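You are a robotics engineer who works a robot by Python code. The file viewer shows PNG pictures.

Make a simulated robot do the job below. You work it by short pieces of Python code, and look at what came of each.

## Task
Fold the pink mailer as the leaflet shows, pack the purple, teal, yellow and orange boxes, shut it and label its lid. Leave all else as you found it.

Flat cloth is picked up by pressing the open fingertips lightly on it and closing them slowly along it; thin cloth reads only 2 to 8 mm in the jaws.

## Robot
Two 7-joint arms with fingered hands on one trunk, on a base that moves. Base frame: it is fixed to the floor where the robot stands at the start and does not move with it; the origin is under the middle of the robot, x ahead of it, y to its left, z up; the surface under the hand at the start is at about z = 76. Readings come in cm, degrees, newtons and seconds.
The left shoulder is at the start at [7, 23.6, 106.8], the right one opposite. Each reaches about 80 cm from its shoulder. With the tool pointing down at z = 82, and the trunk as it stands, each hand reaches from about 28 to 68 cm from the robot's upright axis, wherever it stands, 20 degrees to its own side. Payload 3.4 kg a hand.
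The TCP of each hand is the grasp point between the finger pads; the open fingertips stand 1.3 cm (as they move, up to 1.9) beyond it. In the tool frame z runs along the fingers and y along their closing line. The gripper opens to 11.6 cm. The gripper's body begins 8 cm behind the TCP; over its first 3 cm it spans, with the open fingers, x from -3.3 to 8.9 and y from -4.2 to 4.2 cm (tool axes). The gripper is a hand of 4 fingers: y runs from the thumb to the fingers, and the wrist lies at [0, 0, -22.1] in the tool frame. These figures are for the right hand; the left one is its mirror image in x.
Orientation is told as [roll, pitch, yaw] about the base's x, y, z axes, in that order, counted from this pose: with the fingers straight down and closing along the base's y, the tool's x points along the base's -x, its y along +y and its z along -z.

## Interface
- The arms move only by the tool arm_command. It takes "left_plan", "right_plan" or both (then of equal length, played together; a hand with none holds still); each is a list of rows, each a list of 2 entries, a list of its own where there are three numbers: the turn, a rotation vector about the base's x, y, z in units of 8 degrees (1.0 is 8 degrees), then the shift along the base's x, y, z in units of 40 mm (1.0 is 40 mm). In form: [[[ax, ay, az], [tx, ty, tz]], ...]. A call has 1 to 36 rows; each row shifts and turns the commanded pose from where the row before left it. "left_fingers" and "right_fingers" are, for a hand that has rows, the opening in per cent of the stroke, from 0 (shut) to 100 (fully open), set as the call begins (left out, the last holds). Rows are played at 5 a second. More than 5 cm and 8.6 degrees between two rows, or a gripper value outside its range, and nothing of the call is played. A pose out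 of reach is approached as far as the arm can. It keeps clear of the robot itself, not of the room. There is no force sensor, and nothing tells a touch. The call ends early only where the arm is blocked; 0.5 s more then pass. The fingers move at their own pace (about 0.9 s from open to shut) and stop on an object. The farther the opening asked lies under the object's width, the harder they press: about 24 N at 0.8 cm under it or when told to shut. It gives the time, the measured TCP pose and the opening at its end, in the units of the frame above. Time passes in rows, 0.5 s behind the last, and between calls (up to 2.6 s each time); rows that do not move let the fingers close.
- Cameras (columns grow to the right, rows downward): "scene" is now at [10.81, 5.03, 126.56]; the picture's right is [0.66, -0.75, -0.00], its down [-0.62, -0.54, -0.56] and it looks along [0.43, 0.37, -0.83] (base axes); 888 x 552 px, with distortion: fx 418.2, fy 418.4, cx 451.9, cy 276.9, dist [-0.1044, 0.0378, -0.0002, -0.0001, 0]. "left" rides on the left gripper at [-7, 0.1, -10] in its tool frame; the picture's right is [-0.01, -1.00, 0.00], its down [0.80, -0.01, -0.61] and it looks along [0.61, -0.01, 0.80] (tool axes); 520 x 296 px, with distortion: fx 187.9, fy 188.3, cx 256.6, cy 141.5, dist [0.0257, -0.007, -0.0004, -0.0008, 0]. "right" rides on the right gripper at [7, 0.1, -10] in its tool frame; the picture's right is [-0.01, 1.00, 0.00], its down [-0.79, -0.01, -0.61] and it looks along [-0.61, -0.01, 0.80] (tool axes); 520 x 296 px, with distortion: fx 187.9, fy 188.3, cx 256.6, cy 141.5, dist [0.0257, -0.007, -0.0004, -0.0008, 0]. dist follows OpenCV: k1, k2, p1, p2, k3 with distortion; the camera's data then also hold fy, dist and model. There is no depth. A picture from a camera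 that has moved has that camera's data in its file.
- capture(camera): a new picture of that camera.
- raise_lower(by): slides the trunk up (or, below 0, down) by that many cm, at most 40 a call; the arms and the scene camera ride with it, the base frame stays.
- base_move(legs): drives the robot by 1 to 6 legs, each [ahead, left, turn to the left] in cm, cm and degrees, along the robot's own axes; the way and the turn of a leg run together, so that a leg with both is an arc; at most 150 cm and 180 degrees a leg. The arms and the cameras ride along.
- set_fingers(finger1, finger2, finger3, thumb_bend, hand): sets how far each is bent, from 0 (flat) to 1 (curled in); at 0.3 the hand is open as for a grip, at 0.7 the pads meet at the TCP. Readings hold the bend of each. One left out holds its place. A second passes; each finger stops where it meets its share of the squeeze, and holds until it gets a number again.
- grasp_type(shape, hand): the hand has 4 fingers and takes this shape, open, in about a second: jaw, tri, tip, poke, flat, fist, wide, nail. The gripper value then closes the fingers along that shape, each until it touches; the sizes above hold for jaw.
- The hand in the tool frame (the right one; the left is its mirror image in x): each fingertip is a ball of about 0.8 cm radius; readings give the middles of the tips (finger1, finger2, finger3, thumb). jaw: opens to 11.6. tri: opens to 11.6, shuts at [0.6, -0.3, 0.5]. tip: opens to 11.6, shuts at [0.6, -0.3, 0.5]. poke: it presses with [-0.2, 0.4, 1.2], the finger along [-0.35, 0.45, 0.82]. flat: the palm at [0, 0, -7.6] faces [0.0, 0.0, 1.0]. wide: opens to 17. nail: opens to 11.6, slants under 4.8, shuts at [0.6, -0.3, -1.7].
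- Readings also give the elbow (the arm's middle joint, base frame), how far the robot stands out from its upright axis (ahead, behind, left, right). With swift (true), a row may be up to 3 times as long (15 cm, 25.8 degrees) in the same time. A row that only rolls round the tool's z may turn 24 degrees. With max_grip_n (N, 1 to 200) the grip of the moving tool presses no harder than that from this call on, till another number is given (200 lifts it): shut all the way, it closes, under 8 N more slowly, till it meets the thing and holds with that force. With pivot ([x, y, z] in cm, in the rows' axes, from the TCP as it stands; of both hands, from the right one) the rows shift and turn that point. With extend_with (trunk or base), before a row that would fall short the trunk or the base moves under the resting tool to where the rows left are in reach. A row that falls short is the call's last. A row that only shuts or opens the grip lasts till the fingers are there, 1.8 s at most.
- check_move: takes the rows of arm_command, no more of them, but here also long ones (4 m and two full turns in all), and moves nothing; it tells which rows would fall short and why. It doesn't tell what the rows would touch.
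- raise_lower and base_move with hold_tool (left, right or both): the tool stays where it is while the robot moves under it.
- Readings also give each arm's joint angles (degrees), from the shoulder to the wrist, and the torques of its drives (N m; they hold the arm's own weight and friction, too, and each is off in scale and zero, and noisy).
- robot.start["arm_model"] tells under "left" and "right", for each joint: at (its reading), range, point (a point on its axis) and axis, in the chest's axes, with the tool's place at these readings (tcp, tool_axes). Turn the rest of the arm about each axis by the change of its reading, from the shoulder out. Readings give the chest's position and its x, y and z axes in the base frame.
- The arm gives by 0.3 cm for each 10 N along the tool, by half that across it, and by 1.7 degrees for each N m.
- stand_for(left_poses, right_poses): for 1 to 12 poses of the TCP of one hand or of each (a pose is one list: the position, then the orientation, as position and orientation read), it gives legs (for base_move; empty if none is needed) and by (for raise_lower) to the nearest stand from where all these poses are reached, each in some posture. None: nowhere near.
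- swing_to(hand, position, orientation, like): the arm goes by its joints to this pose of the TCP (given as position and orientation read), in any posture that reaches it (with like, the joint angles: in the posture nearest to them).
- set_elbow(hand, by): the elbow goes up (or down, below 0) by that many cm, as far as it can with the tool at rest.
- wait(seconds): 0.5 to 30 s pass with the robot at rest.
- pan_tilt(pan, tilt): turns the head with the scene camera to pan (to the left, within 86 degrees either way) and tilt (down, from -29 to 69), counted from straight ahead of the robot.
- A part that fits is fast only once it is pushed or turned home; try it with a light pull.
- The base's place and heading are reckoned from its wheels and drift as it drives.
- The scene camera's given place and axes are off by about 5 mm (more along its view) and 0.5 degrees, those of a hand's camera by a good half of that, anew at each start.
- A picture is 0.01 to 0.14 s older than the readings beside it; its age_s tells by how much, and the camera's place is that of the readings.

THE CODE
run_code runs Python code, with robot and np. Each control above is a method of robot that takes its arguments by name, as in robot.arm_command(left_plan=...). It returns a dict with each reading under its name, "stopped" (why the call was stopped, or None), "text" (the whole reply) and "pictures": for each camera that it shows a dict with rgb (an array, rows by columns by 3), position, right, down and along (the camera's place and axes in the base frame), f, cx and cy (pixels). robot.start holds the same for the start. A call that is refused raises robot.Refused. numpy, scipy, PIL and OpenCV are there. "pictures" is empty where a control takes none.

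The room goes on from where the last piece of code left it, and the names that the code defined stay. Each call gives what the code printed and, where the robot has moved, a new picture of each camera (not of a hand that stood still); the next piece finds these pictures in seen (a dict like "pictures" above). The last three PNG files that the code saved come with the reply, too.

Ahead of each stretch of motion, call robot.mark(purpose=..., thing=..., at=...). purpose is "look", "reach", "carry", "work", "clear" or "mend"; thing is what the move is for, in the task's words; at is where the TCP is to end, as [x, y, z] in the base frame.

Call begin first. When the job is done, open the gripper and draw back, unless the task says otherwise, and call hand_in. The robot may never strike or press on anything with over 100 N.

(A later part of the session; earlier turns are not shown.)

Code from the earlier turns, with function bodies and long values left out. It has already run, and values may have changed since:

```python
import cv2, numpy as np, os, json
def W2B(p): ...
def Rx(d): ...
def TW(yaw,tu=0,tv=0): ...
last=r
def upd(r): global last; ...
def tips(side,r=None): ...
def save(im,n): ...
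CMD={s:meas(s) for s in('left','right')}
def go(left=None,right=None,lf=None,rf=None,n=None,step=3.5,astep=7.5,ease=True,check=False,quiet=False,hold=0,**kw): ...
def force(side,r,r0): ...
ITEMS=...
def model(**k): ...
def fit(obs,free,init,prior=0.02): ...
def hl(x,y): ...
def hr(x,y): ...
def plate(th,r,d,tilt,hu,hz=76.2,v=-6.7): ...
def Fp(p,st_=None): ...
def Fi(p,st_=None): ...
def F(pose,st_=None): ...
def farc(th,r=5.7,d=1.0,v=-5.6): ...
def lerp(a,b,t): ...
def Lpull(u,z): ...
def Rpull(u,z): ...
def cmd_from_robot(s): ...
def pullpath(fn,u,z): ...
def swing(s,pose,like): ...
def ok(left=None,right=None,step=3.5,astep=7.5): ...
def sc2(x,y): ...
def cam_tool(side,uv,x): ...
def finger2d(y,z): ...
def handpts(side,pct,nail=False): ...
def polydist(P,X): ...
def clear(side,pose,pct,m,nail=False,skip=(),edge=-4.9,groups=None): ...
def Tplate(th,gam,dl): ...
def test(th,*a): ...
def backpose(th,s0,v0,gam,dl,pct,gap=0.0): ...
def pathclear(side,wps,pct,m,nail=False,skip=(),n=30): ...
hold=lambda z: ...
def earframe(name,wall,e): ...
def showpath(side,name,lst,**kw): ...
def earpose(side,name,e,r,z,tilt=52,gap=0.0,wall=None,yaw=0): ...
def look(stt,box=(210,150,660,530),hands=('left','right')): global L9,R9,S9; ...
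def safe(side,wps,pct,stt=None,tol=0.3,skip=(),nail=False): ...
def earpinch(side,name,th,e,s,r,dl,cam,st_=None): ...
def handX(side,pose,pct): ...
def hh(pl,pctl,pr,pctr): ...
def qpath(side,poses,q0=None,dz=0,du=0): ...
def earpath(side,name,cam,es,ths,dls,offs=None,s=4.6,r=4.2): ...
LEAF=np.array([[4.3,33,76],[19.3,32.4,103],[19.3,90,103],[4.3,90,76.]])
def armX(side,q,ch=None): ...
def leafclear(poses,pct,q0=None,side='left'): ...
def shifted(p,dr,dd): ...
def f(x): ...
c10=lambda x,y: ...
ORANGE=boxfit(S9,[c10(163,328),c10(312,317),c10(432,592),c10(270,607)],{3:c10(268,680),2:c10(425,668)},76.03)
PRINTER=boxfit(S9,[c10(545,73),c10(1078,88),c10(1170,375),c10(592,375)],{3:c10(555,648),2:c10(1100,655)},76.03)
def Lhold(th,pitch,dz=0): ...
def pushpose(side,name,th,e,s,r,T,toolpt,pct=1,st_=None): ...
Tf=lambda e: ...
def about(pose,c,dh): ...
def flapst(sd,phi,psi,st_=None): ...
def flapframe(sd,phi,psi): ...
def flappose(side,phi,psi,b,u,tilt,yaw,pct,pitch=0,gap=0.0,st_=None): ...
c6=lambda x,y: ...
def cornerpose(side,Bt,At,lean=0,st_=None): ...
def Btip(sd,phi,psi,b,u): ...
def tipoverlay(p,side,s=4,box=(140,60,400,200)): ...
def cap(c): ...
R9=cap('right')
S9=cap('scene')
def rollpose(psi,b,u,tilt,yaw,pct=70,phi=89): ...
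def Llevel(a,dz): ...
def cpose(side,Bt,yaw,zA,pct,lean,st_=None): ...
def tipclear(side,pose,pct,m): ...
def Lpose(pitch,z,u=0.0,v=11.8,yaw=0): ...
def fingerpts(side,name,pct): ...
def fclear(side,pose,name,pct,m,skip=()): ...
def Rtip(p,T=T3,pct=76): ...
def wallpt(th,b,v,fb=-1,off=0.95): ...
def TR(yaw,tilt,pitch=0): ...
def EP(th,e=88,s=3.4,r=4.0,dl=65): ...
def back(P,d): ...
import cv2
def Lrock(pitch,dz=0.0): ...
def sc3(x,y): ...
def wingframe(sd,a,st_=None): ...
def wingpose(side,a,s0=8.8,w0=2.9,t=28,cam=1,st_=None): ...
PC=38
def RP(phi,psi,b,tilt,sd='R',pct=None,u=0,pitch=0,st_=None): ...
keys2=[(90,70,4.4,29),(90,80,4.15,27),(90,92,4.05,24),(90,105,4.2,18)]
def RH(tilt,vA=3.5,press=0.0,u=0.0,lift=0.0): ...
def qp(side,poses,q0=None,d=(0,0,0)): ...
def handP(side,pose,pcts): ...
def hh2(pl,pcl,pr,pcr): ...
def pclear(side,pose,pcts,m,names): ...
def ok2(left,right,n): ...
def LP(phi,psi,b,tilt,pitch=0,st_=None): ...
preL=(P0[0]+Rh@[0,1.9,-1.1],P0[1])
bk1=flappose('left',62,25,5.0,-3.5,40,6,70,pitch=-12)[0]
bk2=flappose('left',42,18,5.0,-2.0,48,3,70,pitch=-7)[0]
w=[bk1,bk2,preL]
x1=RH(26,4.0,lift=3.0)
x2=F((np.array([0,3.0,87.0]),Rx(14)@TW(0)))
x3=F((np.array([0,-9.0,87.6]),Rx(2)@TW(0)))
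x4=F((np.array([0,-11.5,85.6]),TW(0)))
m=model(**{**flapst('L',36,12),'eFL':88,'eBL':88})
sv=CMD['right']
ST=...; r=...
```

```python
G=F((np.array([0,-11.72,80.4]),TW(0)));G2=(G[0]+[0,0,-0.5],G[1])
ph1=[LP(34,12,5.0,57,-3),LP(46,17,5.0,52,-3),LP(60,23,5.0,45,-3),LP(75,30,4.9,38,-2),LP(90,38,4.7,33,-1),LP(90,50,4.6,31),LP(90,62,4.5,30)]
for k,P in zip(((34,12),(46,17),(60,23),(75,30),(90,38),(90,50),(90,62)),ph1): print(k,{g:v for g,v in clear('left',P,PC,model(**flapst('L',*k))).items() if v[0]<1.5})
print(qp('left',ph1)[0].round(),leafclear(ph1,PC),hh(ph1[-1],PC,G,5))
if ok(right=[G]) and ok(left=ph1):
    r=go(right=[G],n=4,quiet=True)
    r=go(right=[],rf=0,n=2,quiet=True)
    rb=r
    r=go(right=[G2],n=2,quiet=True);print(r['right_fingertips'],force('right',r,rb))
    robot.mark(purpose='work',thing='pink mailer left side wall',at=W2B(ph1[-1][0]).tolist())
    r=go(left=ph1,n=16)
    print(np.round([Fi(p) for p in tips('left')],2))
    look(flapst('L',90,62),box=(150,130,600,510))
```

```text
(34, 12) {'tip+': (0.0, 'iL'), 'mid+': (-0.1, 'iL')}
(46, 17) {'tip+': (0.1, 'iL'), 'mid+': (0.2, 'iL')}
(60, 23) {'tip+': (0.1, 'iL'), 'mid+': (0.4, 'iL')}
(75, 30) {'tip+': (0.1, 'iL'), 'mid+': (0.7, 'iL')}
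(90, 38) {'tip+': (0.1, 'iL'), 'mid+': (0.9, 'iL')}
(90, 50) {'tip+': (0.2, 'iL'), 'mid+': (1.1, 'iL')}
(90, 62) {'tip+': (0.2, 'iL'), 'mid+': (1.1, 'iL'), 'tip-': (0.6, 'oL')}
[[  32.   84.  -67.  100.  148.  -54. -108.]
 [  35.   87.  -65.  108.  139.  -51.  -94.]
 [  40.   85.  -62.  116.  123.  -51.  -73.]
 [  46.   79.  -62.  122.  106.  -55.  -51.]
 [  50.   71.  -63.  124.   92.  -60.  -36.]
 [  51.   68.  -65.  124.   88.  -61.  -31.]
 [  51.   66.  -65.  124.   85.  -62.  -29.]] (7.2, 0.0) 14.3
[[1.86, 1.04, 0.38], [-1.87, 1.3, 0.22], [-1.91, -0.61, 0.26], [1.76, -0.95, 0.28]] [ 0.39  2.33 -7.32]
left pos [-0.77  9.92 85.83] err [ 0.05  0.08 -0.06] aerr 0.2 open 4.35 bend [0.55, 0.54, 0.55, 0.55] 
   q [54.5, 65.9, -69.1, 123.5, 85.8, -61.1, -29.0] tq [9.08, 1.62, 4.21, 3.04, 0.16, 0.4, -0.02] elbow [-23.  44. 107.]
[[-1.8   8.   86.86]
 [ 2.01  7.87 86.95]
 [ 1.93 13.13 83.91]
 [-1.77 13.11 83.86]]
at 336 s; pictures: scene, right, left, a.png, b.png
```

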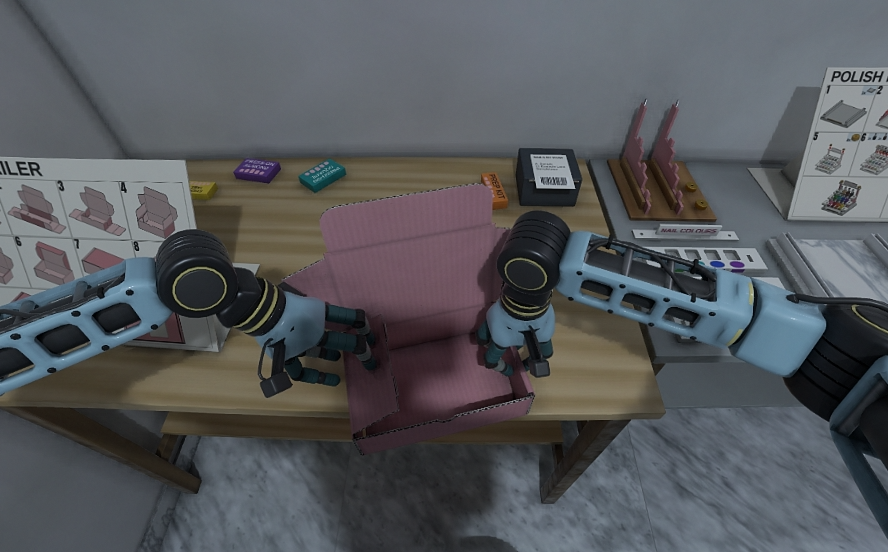

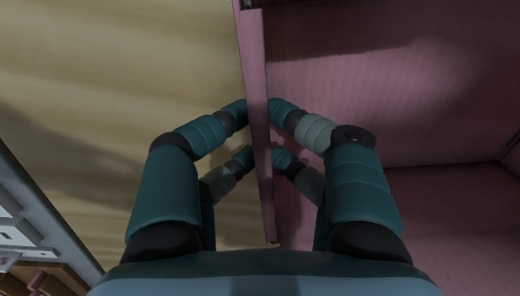

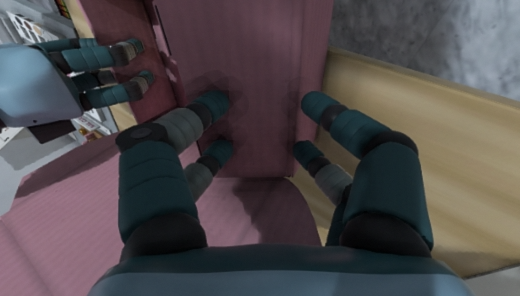

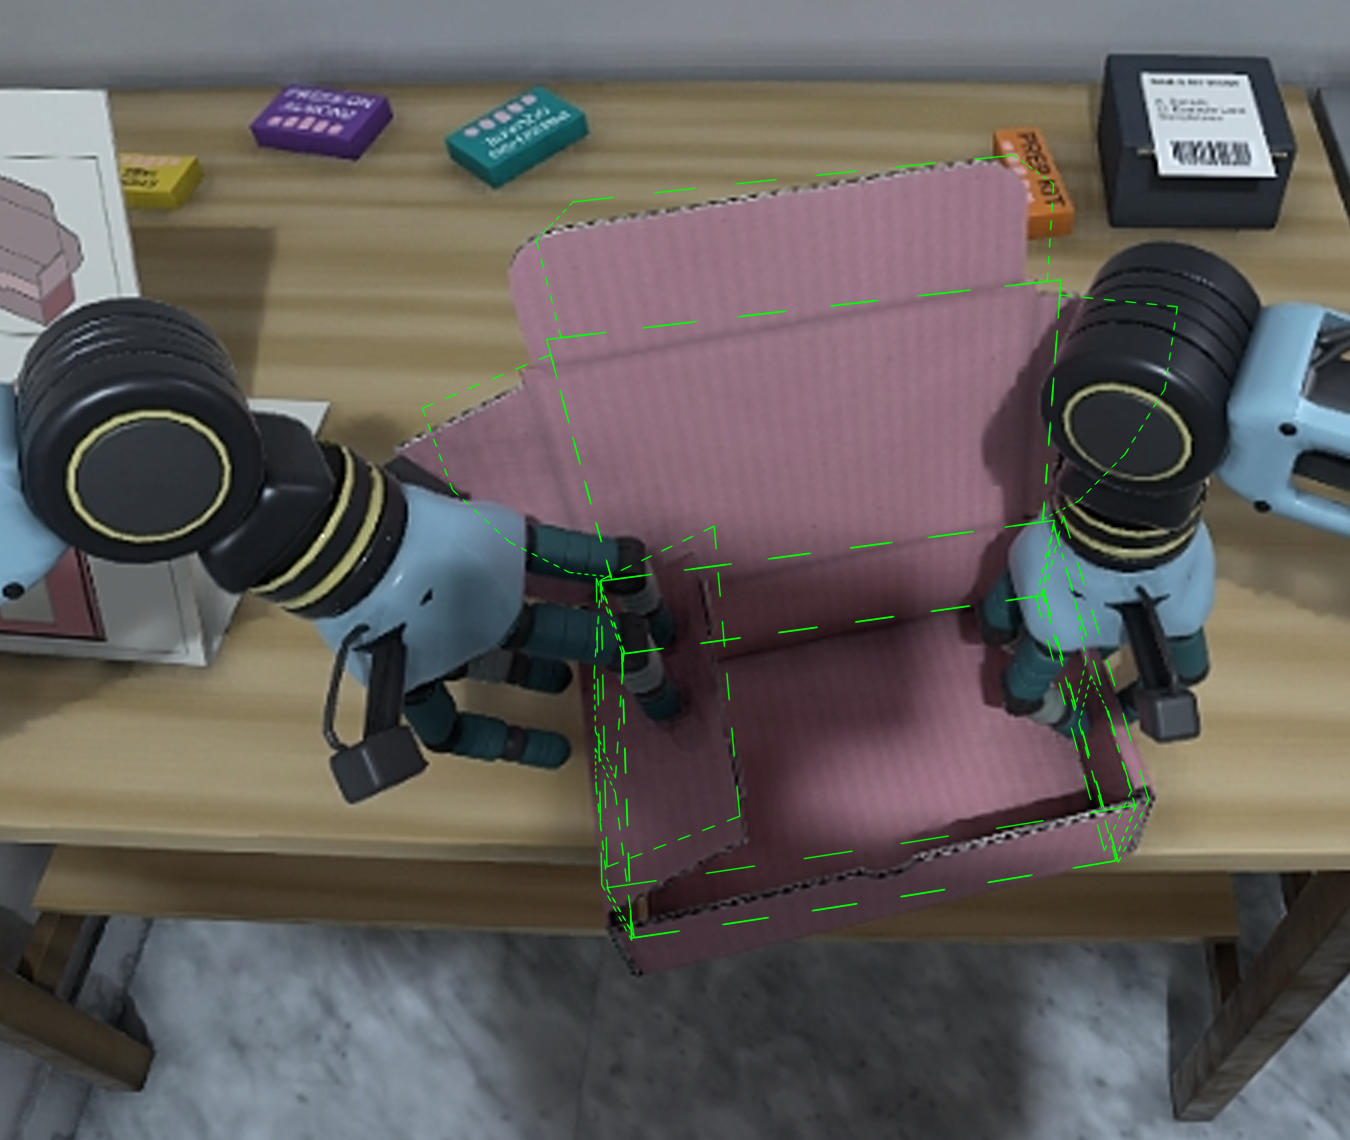

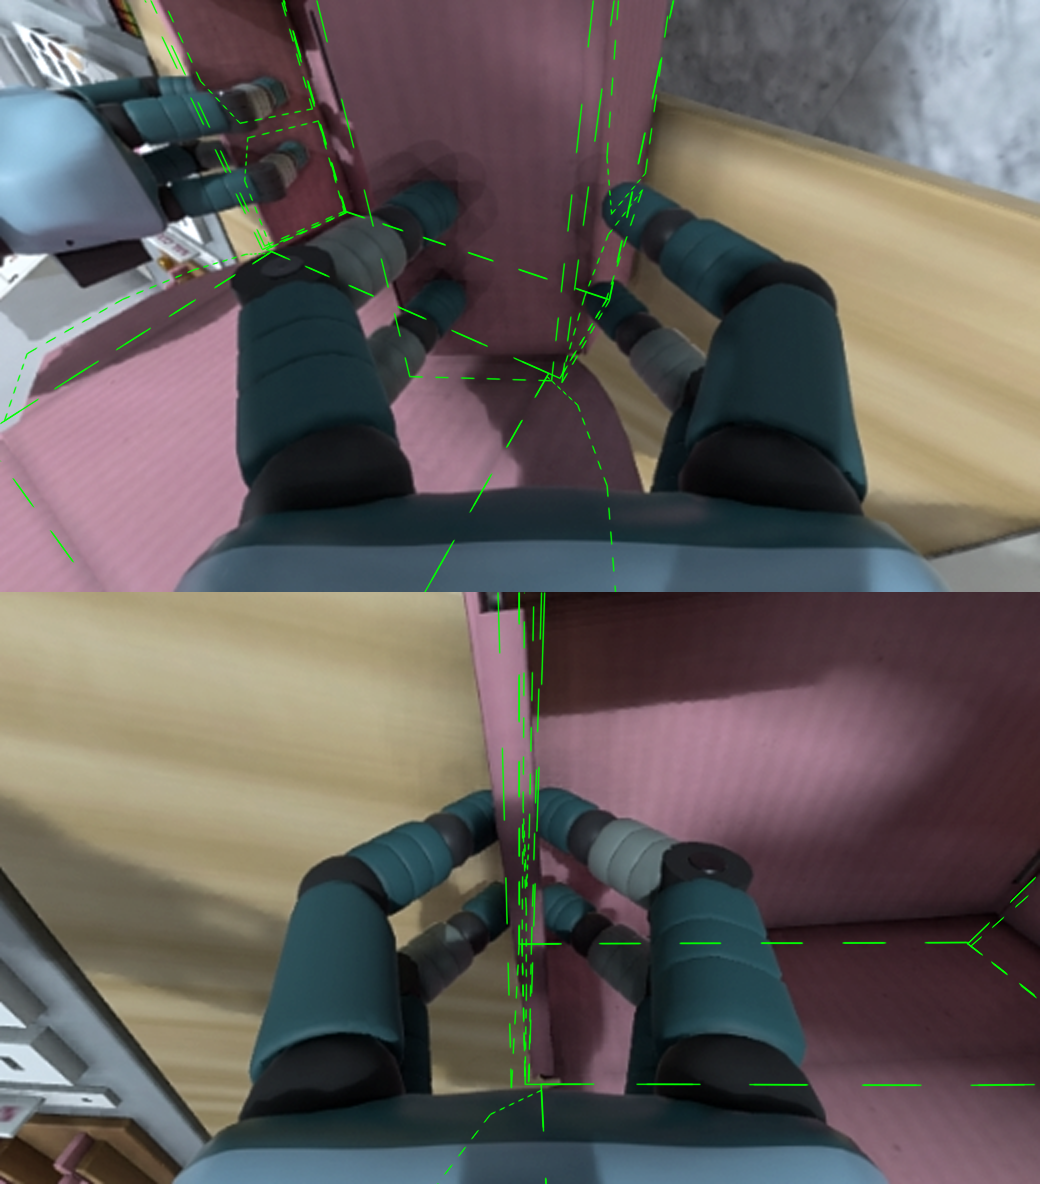

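```python
bx=(150,130)
obs=[(S9,'lid',1,sc3(521,369)),(S9,'lid',2,sc3(1038,281)),(S9,'front',2,sc3(1141,801)),(S9,'front',1,sc3(621,925)),(S9,'front',3,sc3(1128,855)),(S9,'front',0,sc3(642,972)),(S9,'iL',1,sc3(748,843)),(S9,'iL',2,sc3(693,553)),(R9,'back',0,hr(980,915)),(S9,'wL',4,sc3(396,453))]
ST=fit(obs,['back','front','iL','x','y','h'],{**ST,'oL':90,'sL':31,'iL':31,'eFL':90,'eBL':90,'oR':88})
print(np.round([Fi(p) for p in tips('left')],2),np.round([Fi(p) for p in tips('right')],2))
uL=1.0
ph2=[RP(*k,'L',u=uL) for k in keys2]
print([Fi(p[0]).round(1) for p in [CMD['left']]+ph2],{g:v for g,v in clear('left',ph2[-1],PC,model(**flapst('L',90,105))).items() if v[0]<3})
if ok(left=ph2):
    rb=last
    r=go(left=ph2,n=8)
    print(force('left',r,rb),np.round([Fi(p) for p in tips('left')],2))
    look(flapst('L',90,105),box=(150,130,600,510))
```

```text
{'x': 0.4, 'tip': 0.0, 'back': 91.1, 'y': -0.8, 'h': 14.3, 'lid': -8, 'front': 88.0, 'eFL': 90, 'eFR': 90, 'eBR': 90, 'wR': -7.7, 'eBL': 90, 'oR': 88, 'sR': 90, 'iR': 90, 'oL': 90, 'sL': 31, 'iL': 28.7} res [2.5 2.3 1.7 1.  1.7 1.7 2.  3.2 9.4 2.3]
[[-0.54  8.03 86.86]
 [ 3.25  7.64 86.95]
 [ 3.54 12.88 83.91]
 [-0.15 13.13 83.86]] [[ -1.9  -10.53  79.7 ]
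 [  1.84 -10.52  79.84]
 [  1.75 -12.43  79.8 ]
 [ -1.93 -12.52  79.8 ]]
[array([ 1.5, 10.6, 85.9]), array([ 1. , 10.4, 85.4]), array([ 1. , 10.3, 84.7]), array([ 1. , 10.1, 84. ]), array([ 1. ,  9.9, 83.2])] {'tip+': (0.2, 'iL'), 'mid+': (1.1, 'iL'), 'tip-': (0.0, 'oL'), 'mid-': (0.6, 'oL'), 'cam': (2.0, 'wL')}
left pos [-1.01  9.06 83.3 ] err [0.07 0.03 0.06] aerr 0.3 open 4.4 bend [0.55, 0.55, 0.55, 0.55] 
   q [57.1, 56.7, -73.4, 122.5, 73.2, -72.4, -13.8] tq [9.77, 1.59, 3.71, 2.32, 0.14, -0.14, -0.02] elbow [-19.  41. 106.]
[-0.74  1.97  0.63] [[-0.78  6.96 83.72]
 [ 2.97  6.92 83.72]
 [ 2.94 12.6  81.91]
 [-0.76 12.59 81.86]]
at 338 s; pictures: scene, left, a.png, b.png
```

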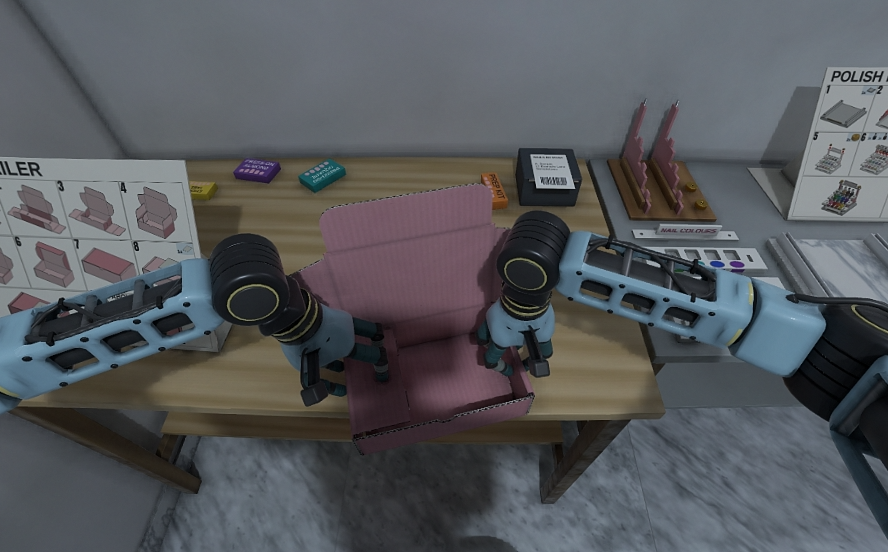

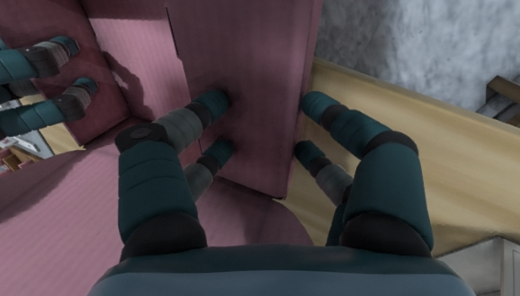

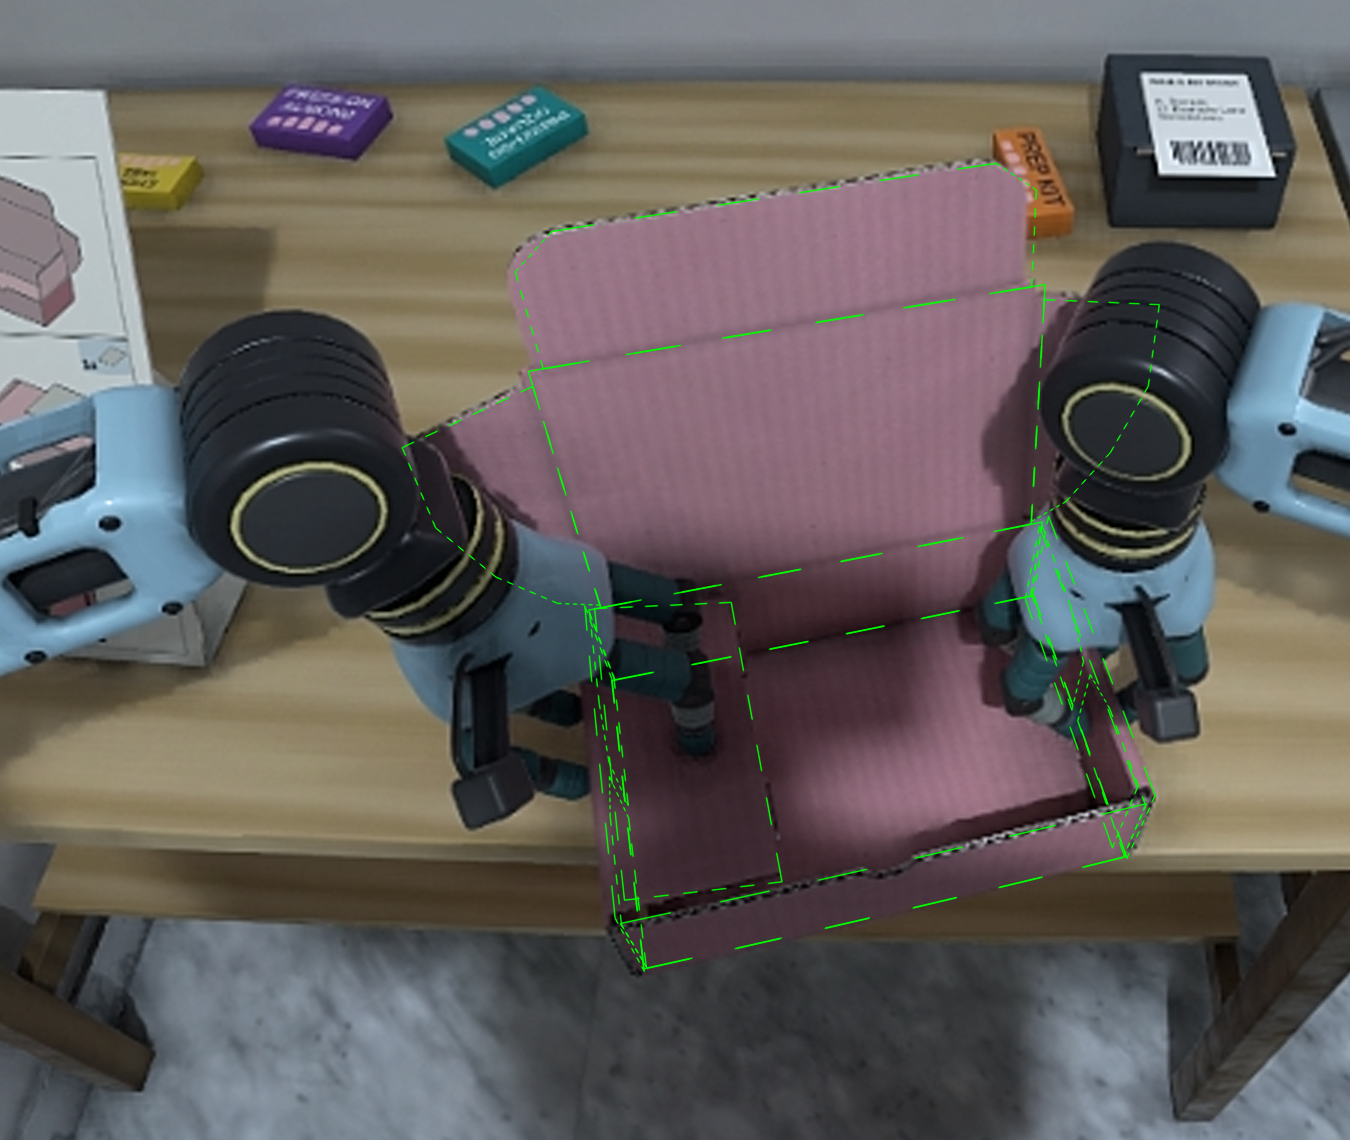

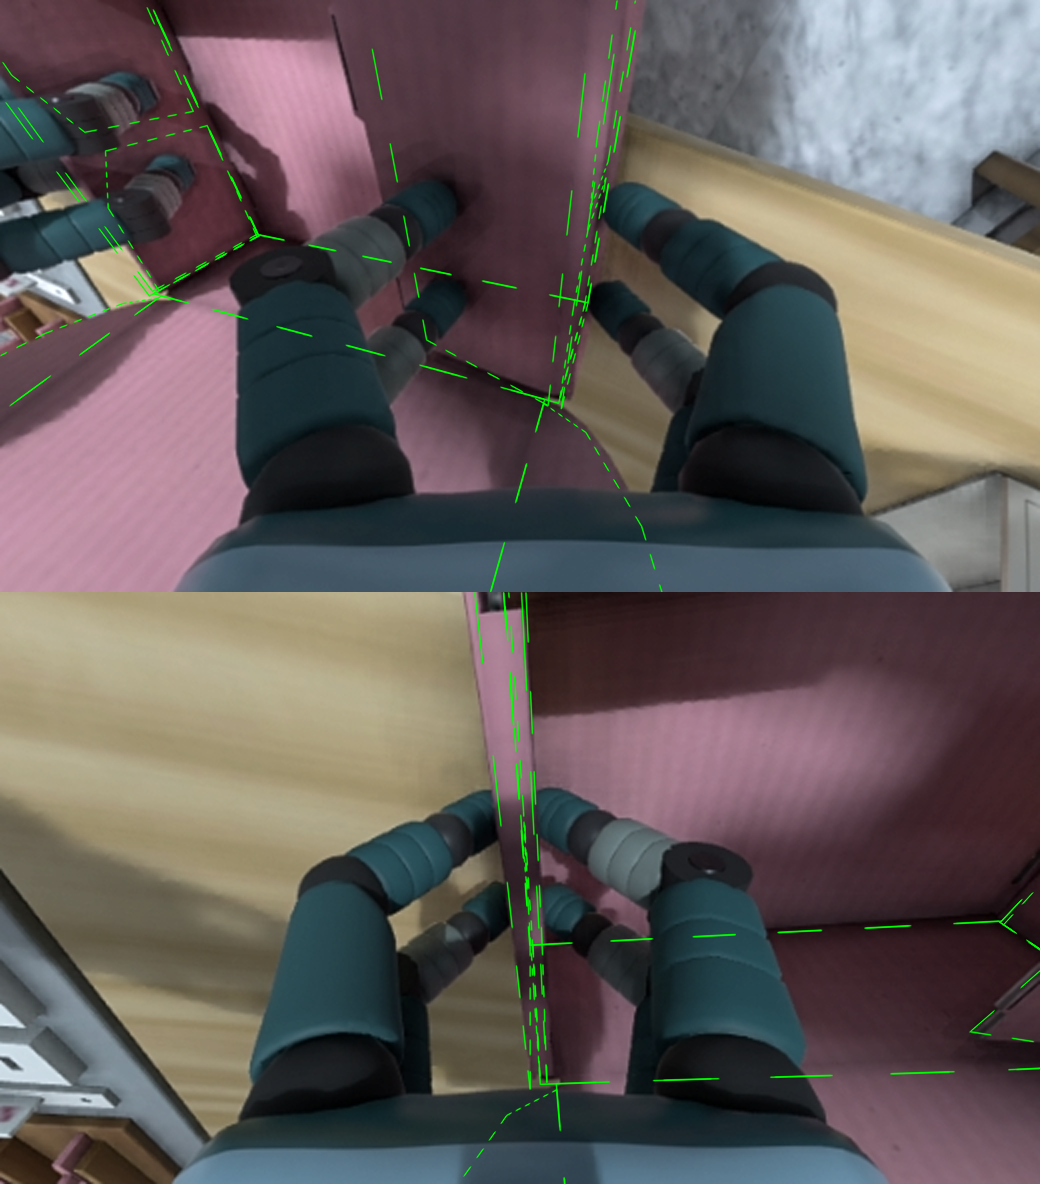

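```python
uL=0.6;TL0=TW(180)
ph3=[RP(90,120,4.6,11,'L',u=0.8),RP(90,130,5.1,6,'L',u=uL),RP(90,138,5.6,1,'L',u=uL)]
c1=F((np.array([uL,10.55,80.4]),Rx(-3)@TL0));c2=F((np.array([uL,11.35,80.4]),Rx(-11)@TL0))
print(hh(ph3[-1],PC,CMD['right'],5))
if ok(left=ph3+[c1,c2]):
    rb=last
    r=go(left=ph3,n=6,quiet=True)
    print(np.round([Fi(p) for p in tips('left')],2))
    r=go(left=[c1],lf=22,n=1,quiet=True)
    print(r['left_fingertips'])
    r=go(left=[c2],lf=0,n=2,hold=2)
    print(force('left',r,rb),r['left_fingertips'],np.round([Fi(p) for p in tips('left')],2))
    ST.update(sL=90,iL=90)
    look(ST,box=(150,130,600,510))
```

```text
9.8
[[-1.2   6.62 80.29]
 [ 2.56  6.6  80.39]
 [ 2.48 12.65 80.23]
 [-1.17 12.54 80.16]]
[[-1.94, 2.58, 0.38], [1.82, 2.44, 0.41], [1.91, -2.18, 0.4], [-1.97, -2.31, 0.4]]
left pos [-1.53 10.28 80.44] err [ 0.29 -0.07  0.04] aerr 0.4 open 2.17 bend [0.64, 0.65, 0.67, 0.64] 
   q [58.4, 54.1, -78.8, 120.7, 68.7, -76.0, -11.4] tq [10.38, 3.39, 4.18, 2.34, -0.07, -0.75, -0.1] elbow [-18.  40. 105.]
[-0.73  3.69  3.06] [[-1.93, 1.66, 0.38], [1.92, 1.62, 0.28], [1.94, -1.41, 0.19], [-1.86, -1.35, 0.17]] [[-1.07  9.51 80.37]
 [ 2.78  9.57 80.47]
 [ 2.8  12.57 80.  ]
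 [-1.   12.51 80.02]]
at 342 s; pictures: scene, left, a.png, b.png
```

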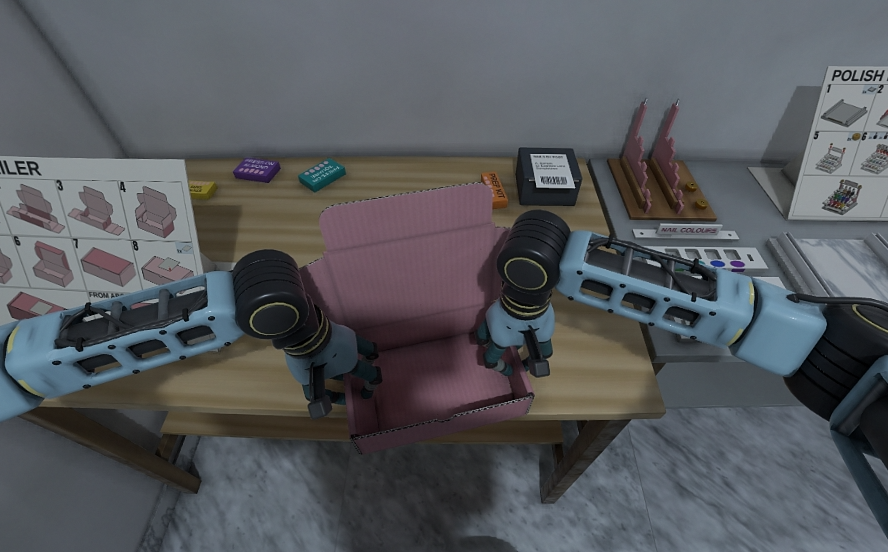

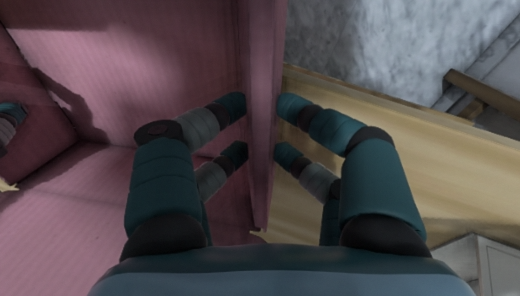

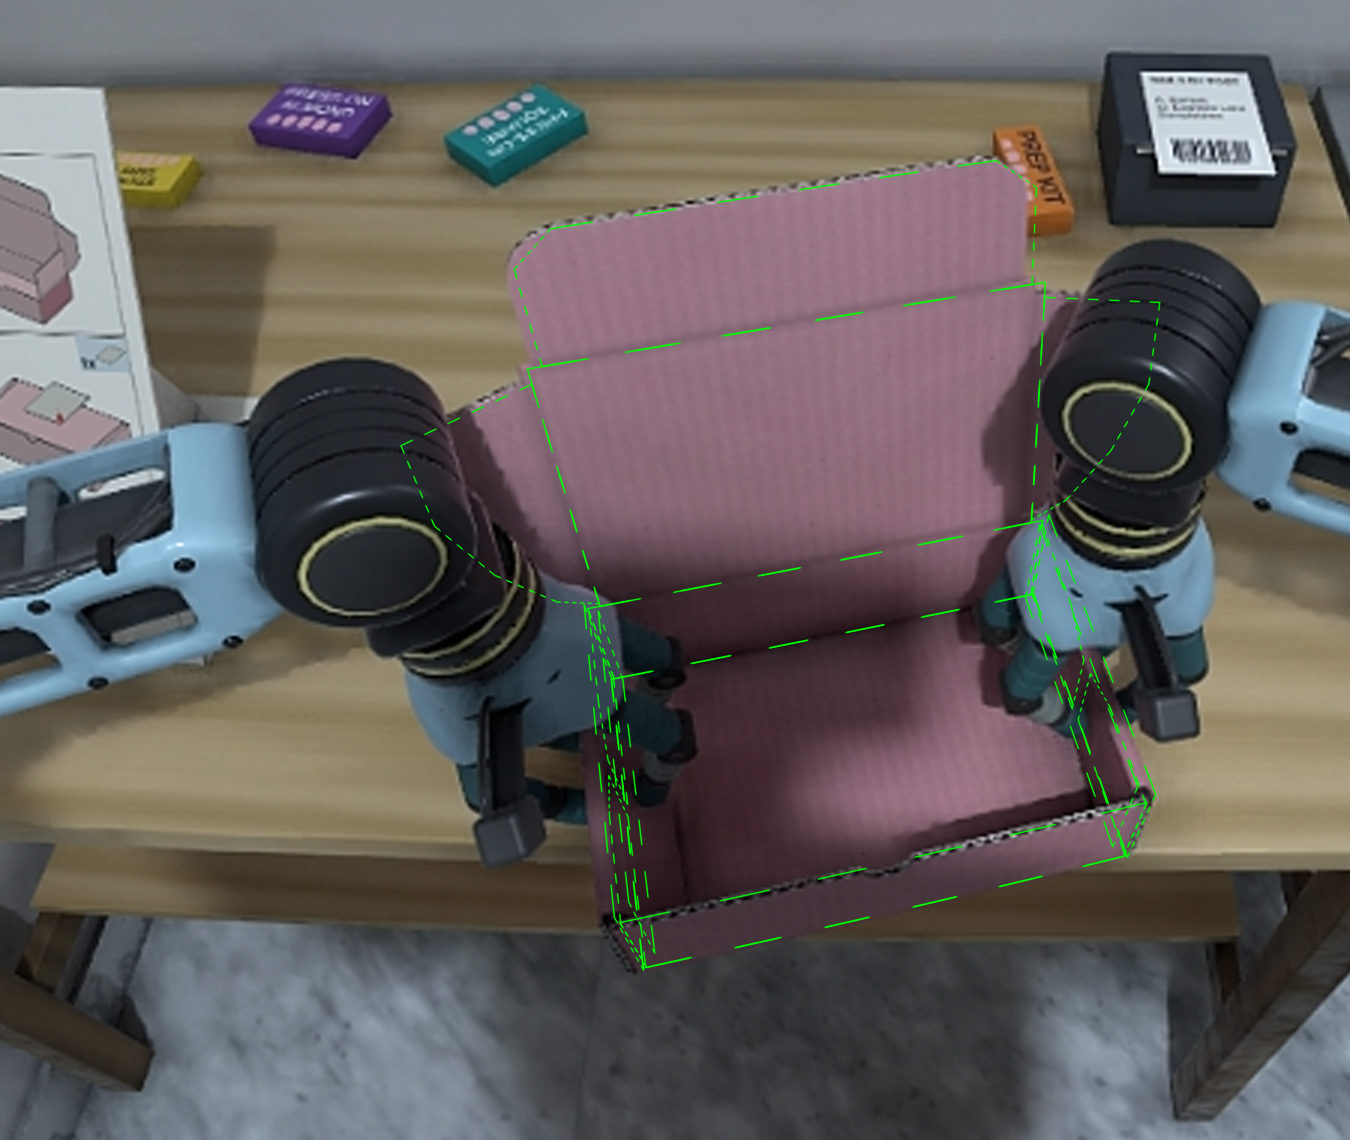

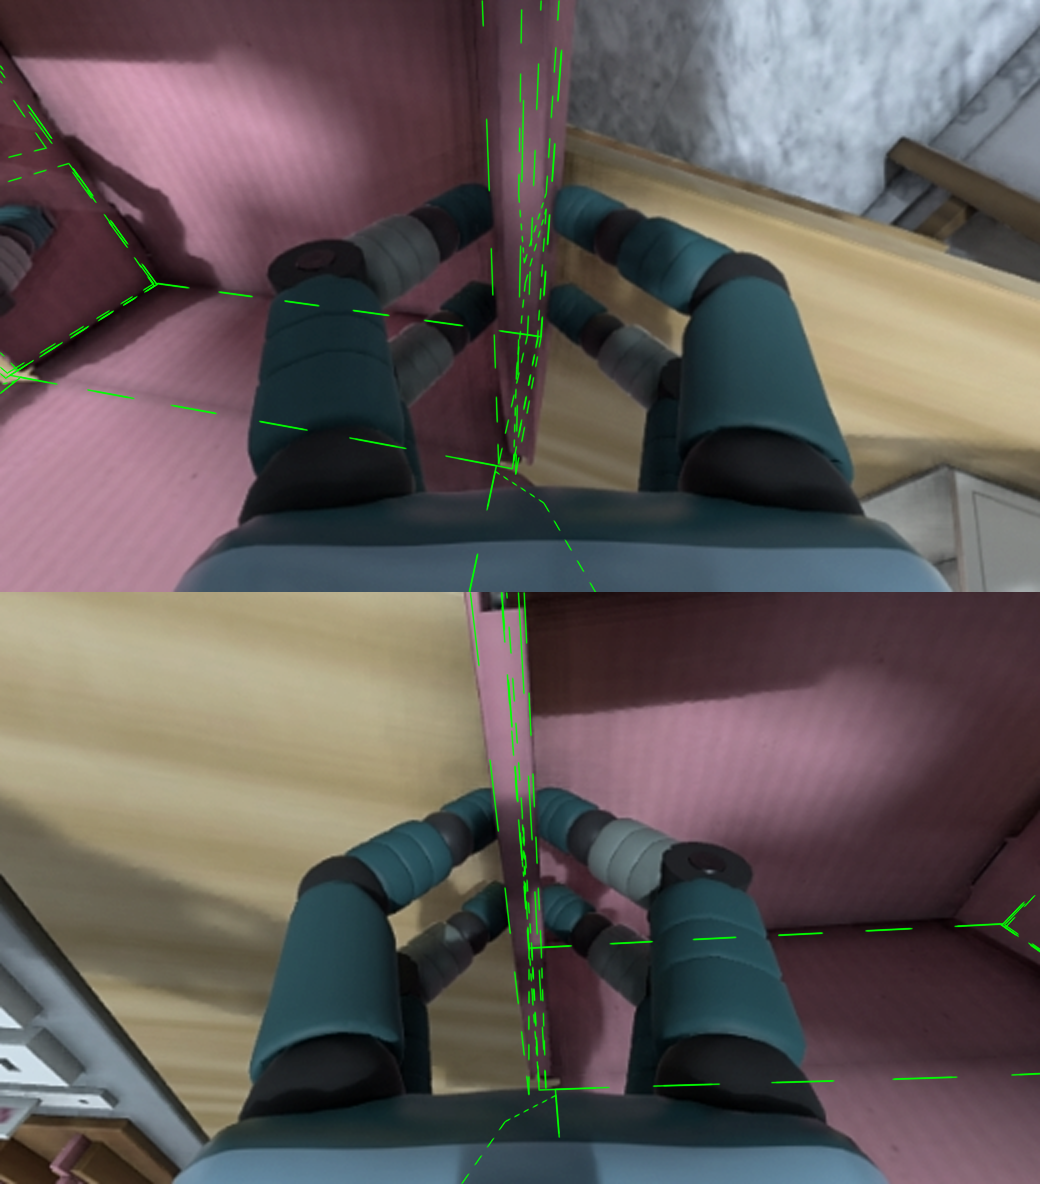

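```python
c3=F((np.array([uL+0.2,11.55,80.5]),Rx(-23)@TL0))
print({g:v for g,v in clear('left',c3,8,model(**ST)).items() if v[0]<1.5})
if ok(left=[c3]):
    r=go(left=[c3],lf=0,n=3,hold=2)
    print(force('left',r,rb),r['left_fingertips'],np.round([Fi(p) for p in tips('left')],2))
    look(ST,box=(150,130,600,510))
```

```text
{'tip+': (-0.1, 'iL'), 'mid+': (-0.1, 'iL'), 'tip-': (-0.1, 'oL'), 'mid-': (0.7, 'oL')}
left pos [-1.47 10.72 80.41] err [ 0.21  0.13 -0.09] aerr 0.8 open 1.9 bend [0.69, 0.69, 0.7, 0.65] 
   q [53.4, 62.6, -75.8, 122.4, 73.5, -61.9, -19.6] tq [10.02, 3.47, 4.97, 3.2, 0.04, 0.26, -0.11] elbow [-22.  43. 106.]
[0.22 1.24 3.4 ] [[-1.83, 1.13, 0.15], [1.89, 1.06, 0.2], [1.9, -0.98, 0.15], [-1.87, -0.86, 0.0]] [[-0.79 10.53 80.7 ]
 [ 2.93 10.57 80.62]
 [ 2.94 12.47 79.89]
 [-0.83 12.43 80.09]]
at 343 s; pictures: scene, left, a.png, b.png
```

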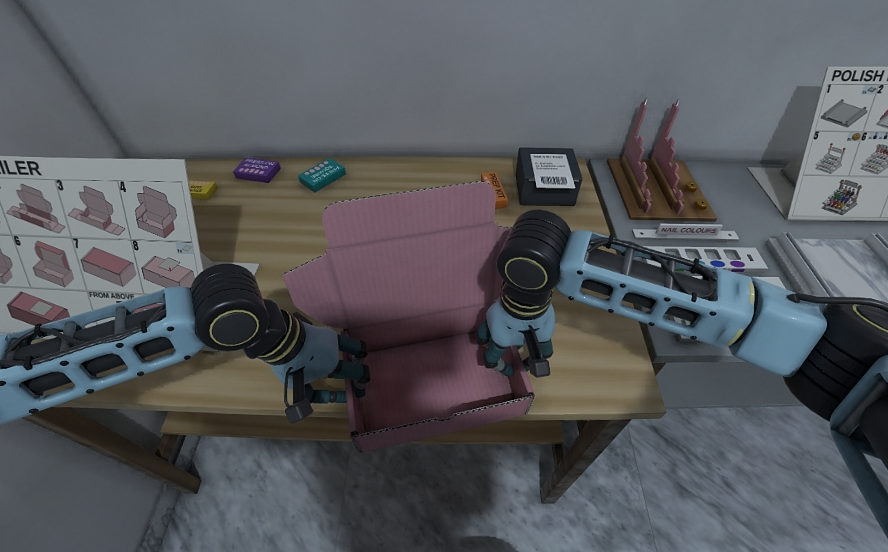

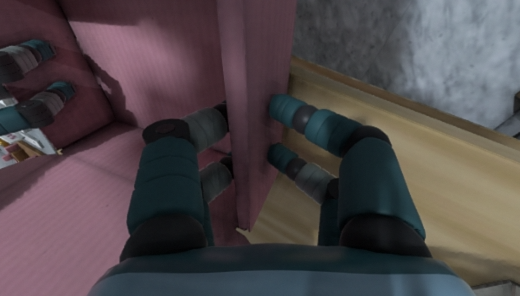

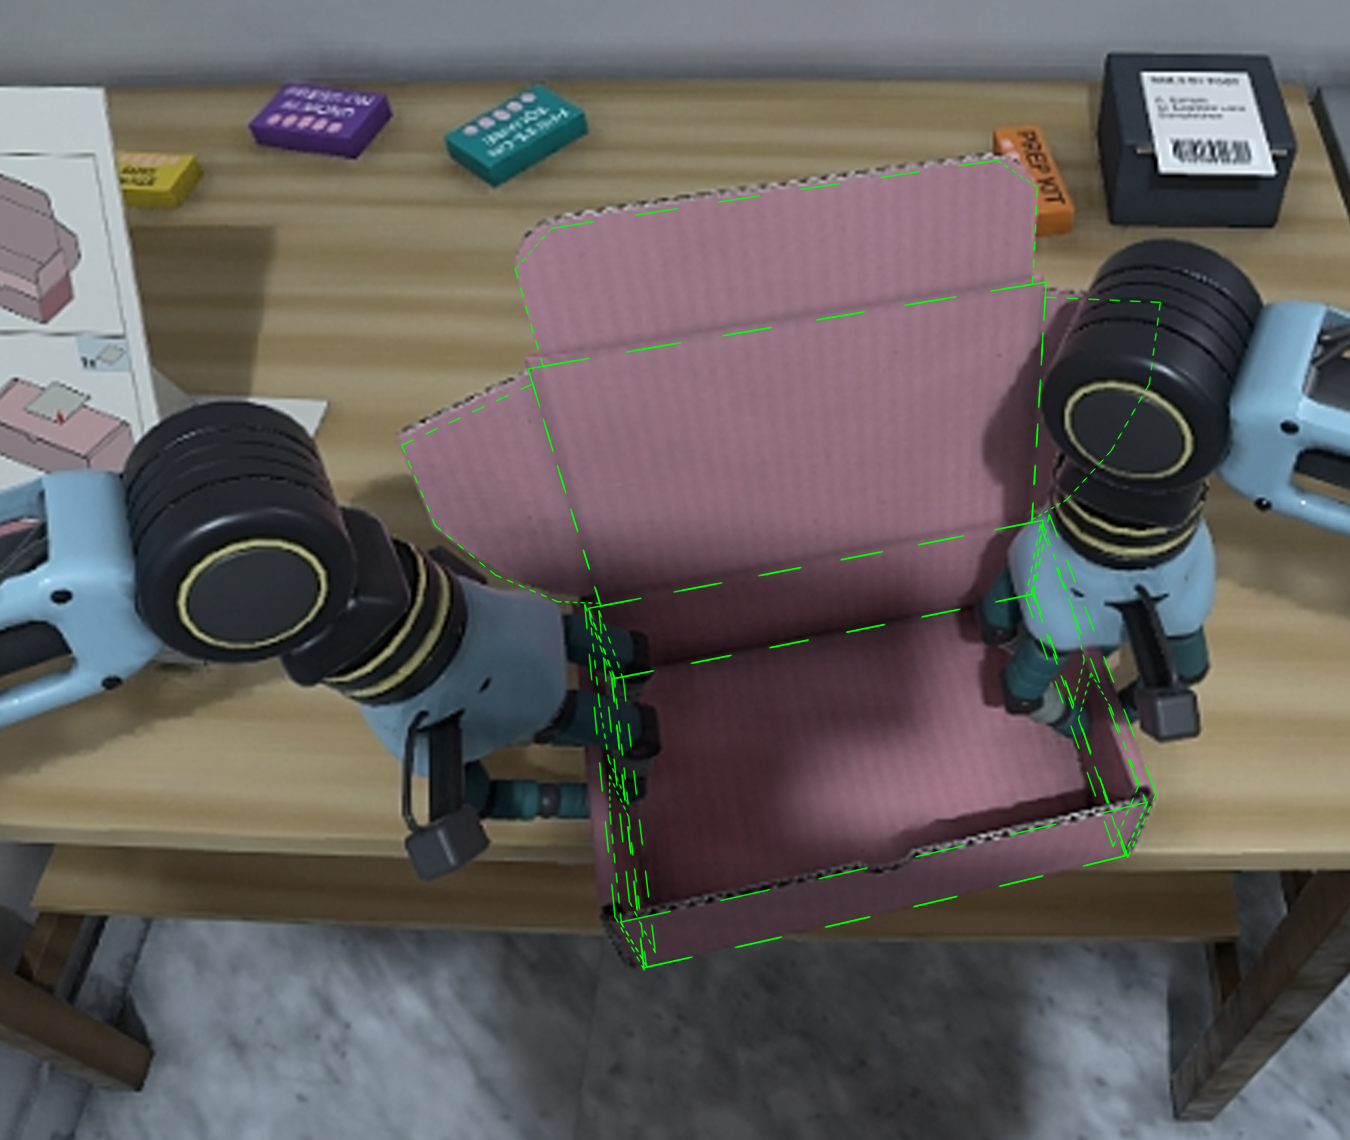

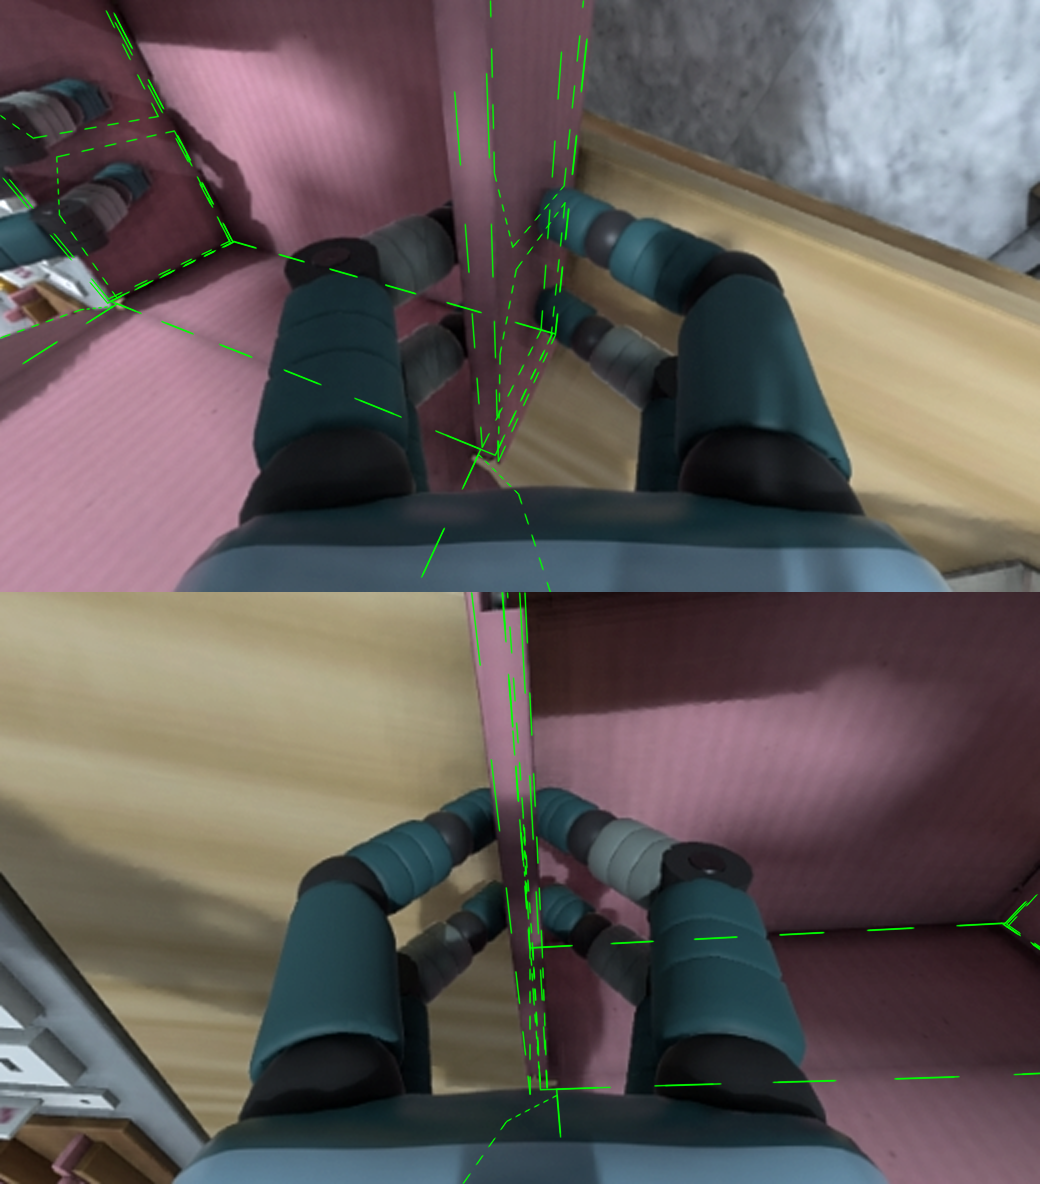

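```python
c4=F((np.array([uL+0.3,11.5,79.45]),Rx(4)@TL0))
if ok(left=[c4]):
    r=go(left=[c4],n=5,hold=1)
    print(force('left',r,rb),r['left_fingertips'],np.round([Fi(p) for p in tips('left')],2))
    look(ST,box=(150,130,600,510))
    Rz_=cap('right');save(np.clip(cv2.resize(Rz_['rgb'][80:230,400:520],None,fx=6,fy=6,interpolation=cv2.INTER_CUBIC).astype(float)*2.2,0,255).astype(np.uint8),'c.png')
print(ITEMS);print(ORANGE);print(PRINTER);print(LEAF)
```

```text
left pos [-1.4  10.5  79.92] err [ 0.16 -0.06  0.47] aerr 0.2 open 1.91 bend [0.71, 0.71, 0.69, 0.65] 
   q [62.3, 42.3, -82.0, 113.3, 66.5, -92.0, -6.3] tq [7.39, 0.94, 1.53, 0.78, 0.05, -0.07, -0.01] elbow [-14.  36. 104.]
[ 0.5  -0.24 -8.08] [[-1.88, 0.78, 0.02], [1.92, 0.9, 0.04], [1.96, -1.07, 0.14], [-1.89, -1.12, 0.14]] [[-0.83 10.61 79.84]
 [ 2.97 10.51 79.82]
 [ 3.   12.48 79.86]
 [-0.85 12.52 79.86]]
{'yellow': (array([50.05, 86.66, 76.05]), 14.900000000000002), 'purple': (array([60.65, 77.94, 76.05]), 7.700000000000003), 'teal': (array([64.07, 61.9 , 76.05]), -20.9)}
(array([ 46.12, -11.75,  11.44,   9.97,   3.48,   2.02]), np.float64(0.3615340956651778))
(array([ 47.65, -23.21,   0.3 ,  10.78,  11.89,   7.28]), np.float64(0.5482285232603203))
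[[  4.3  33.   76. ]
 [ 19.3  32.4 103. ]
 [ 19.3  90.  103. ]
 [  4.3  90.   76. ]]
at 344 s; pictures: scene, left, a.png, b.png, c.png
```

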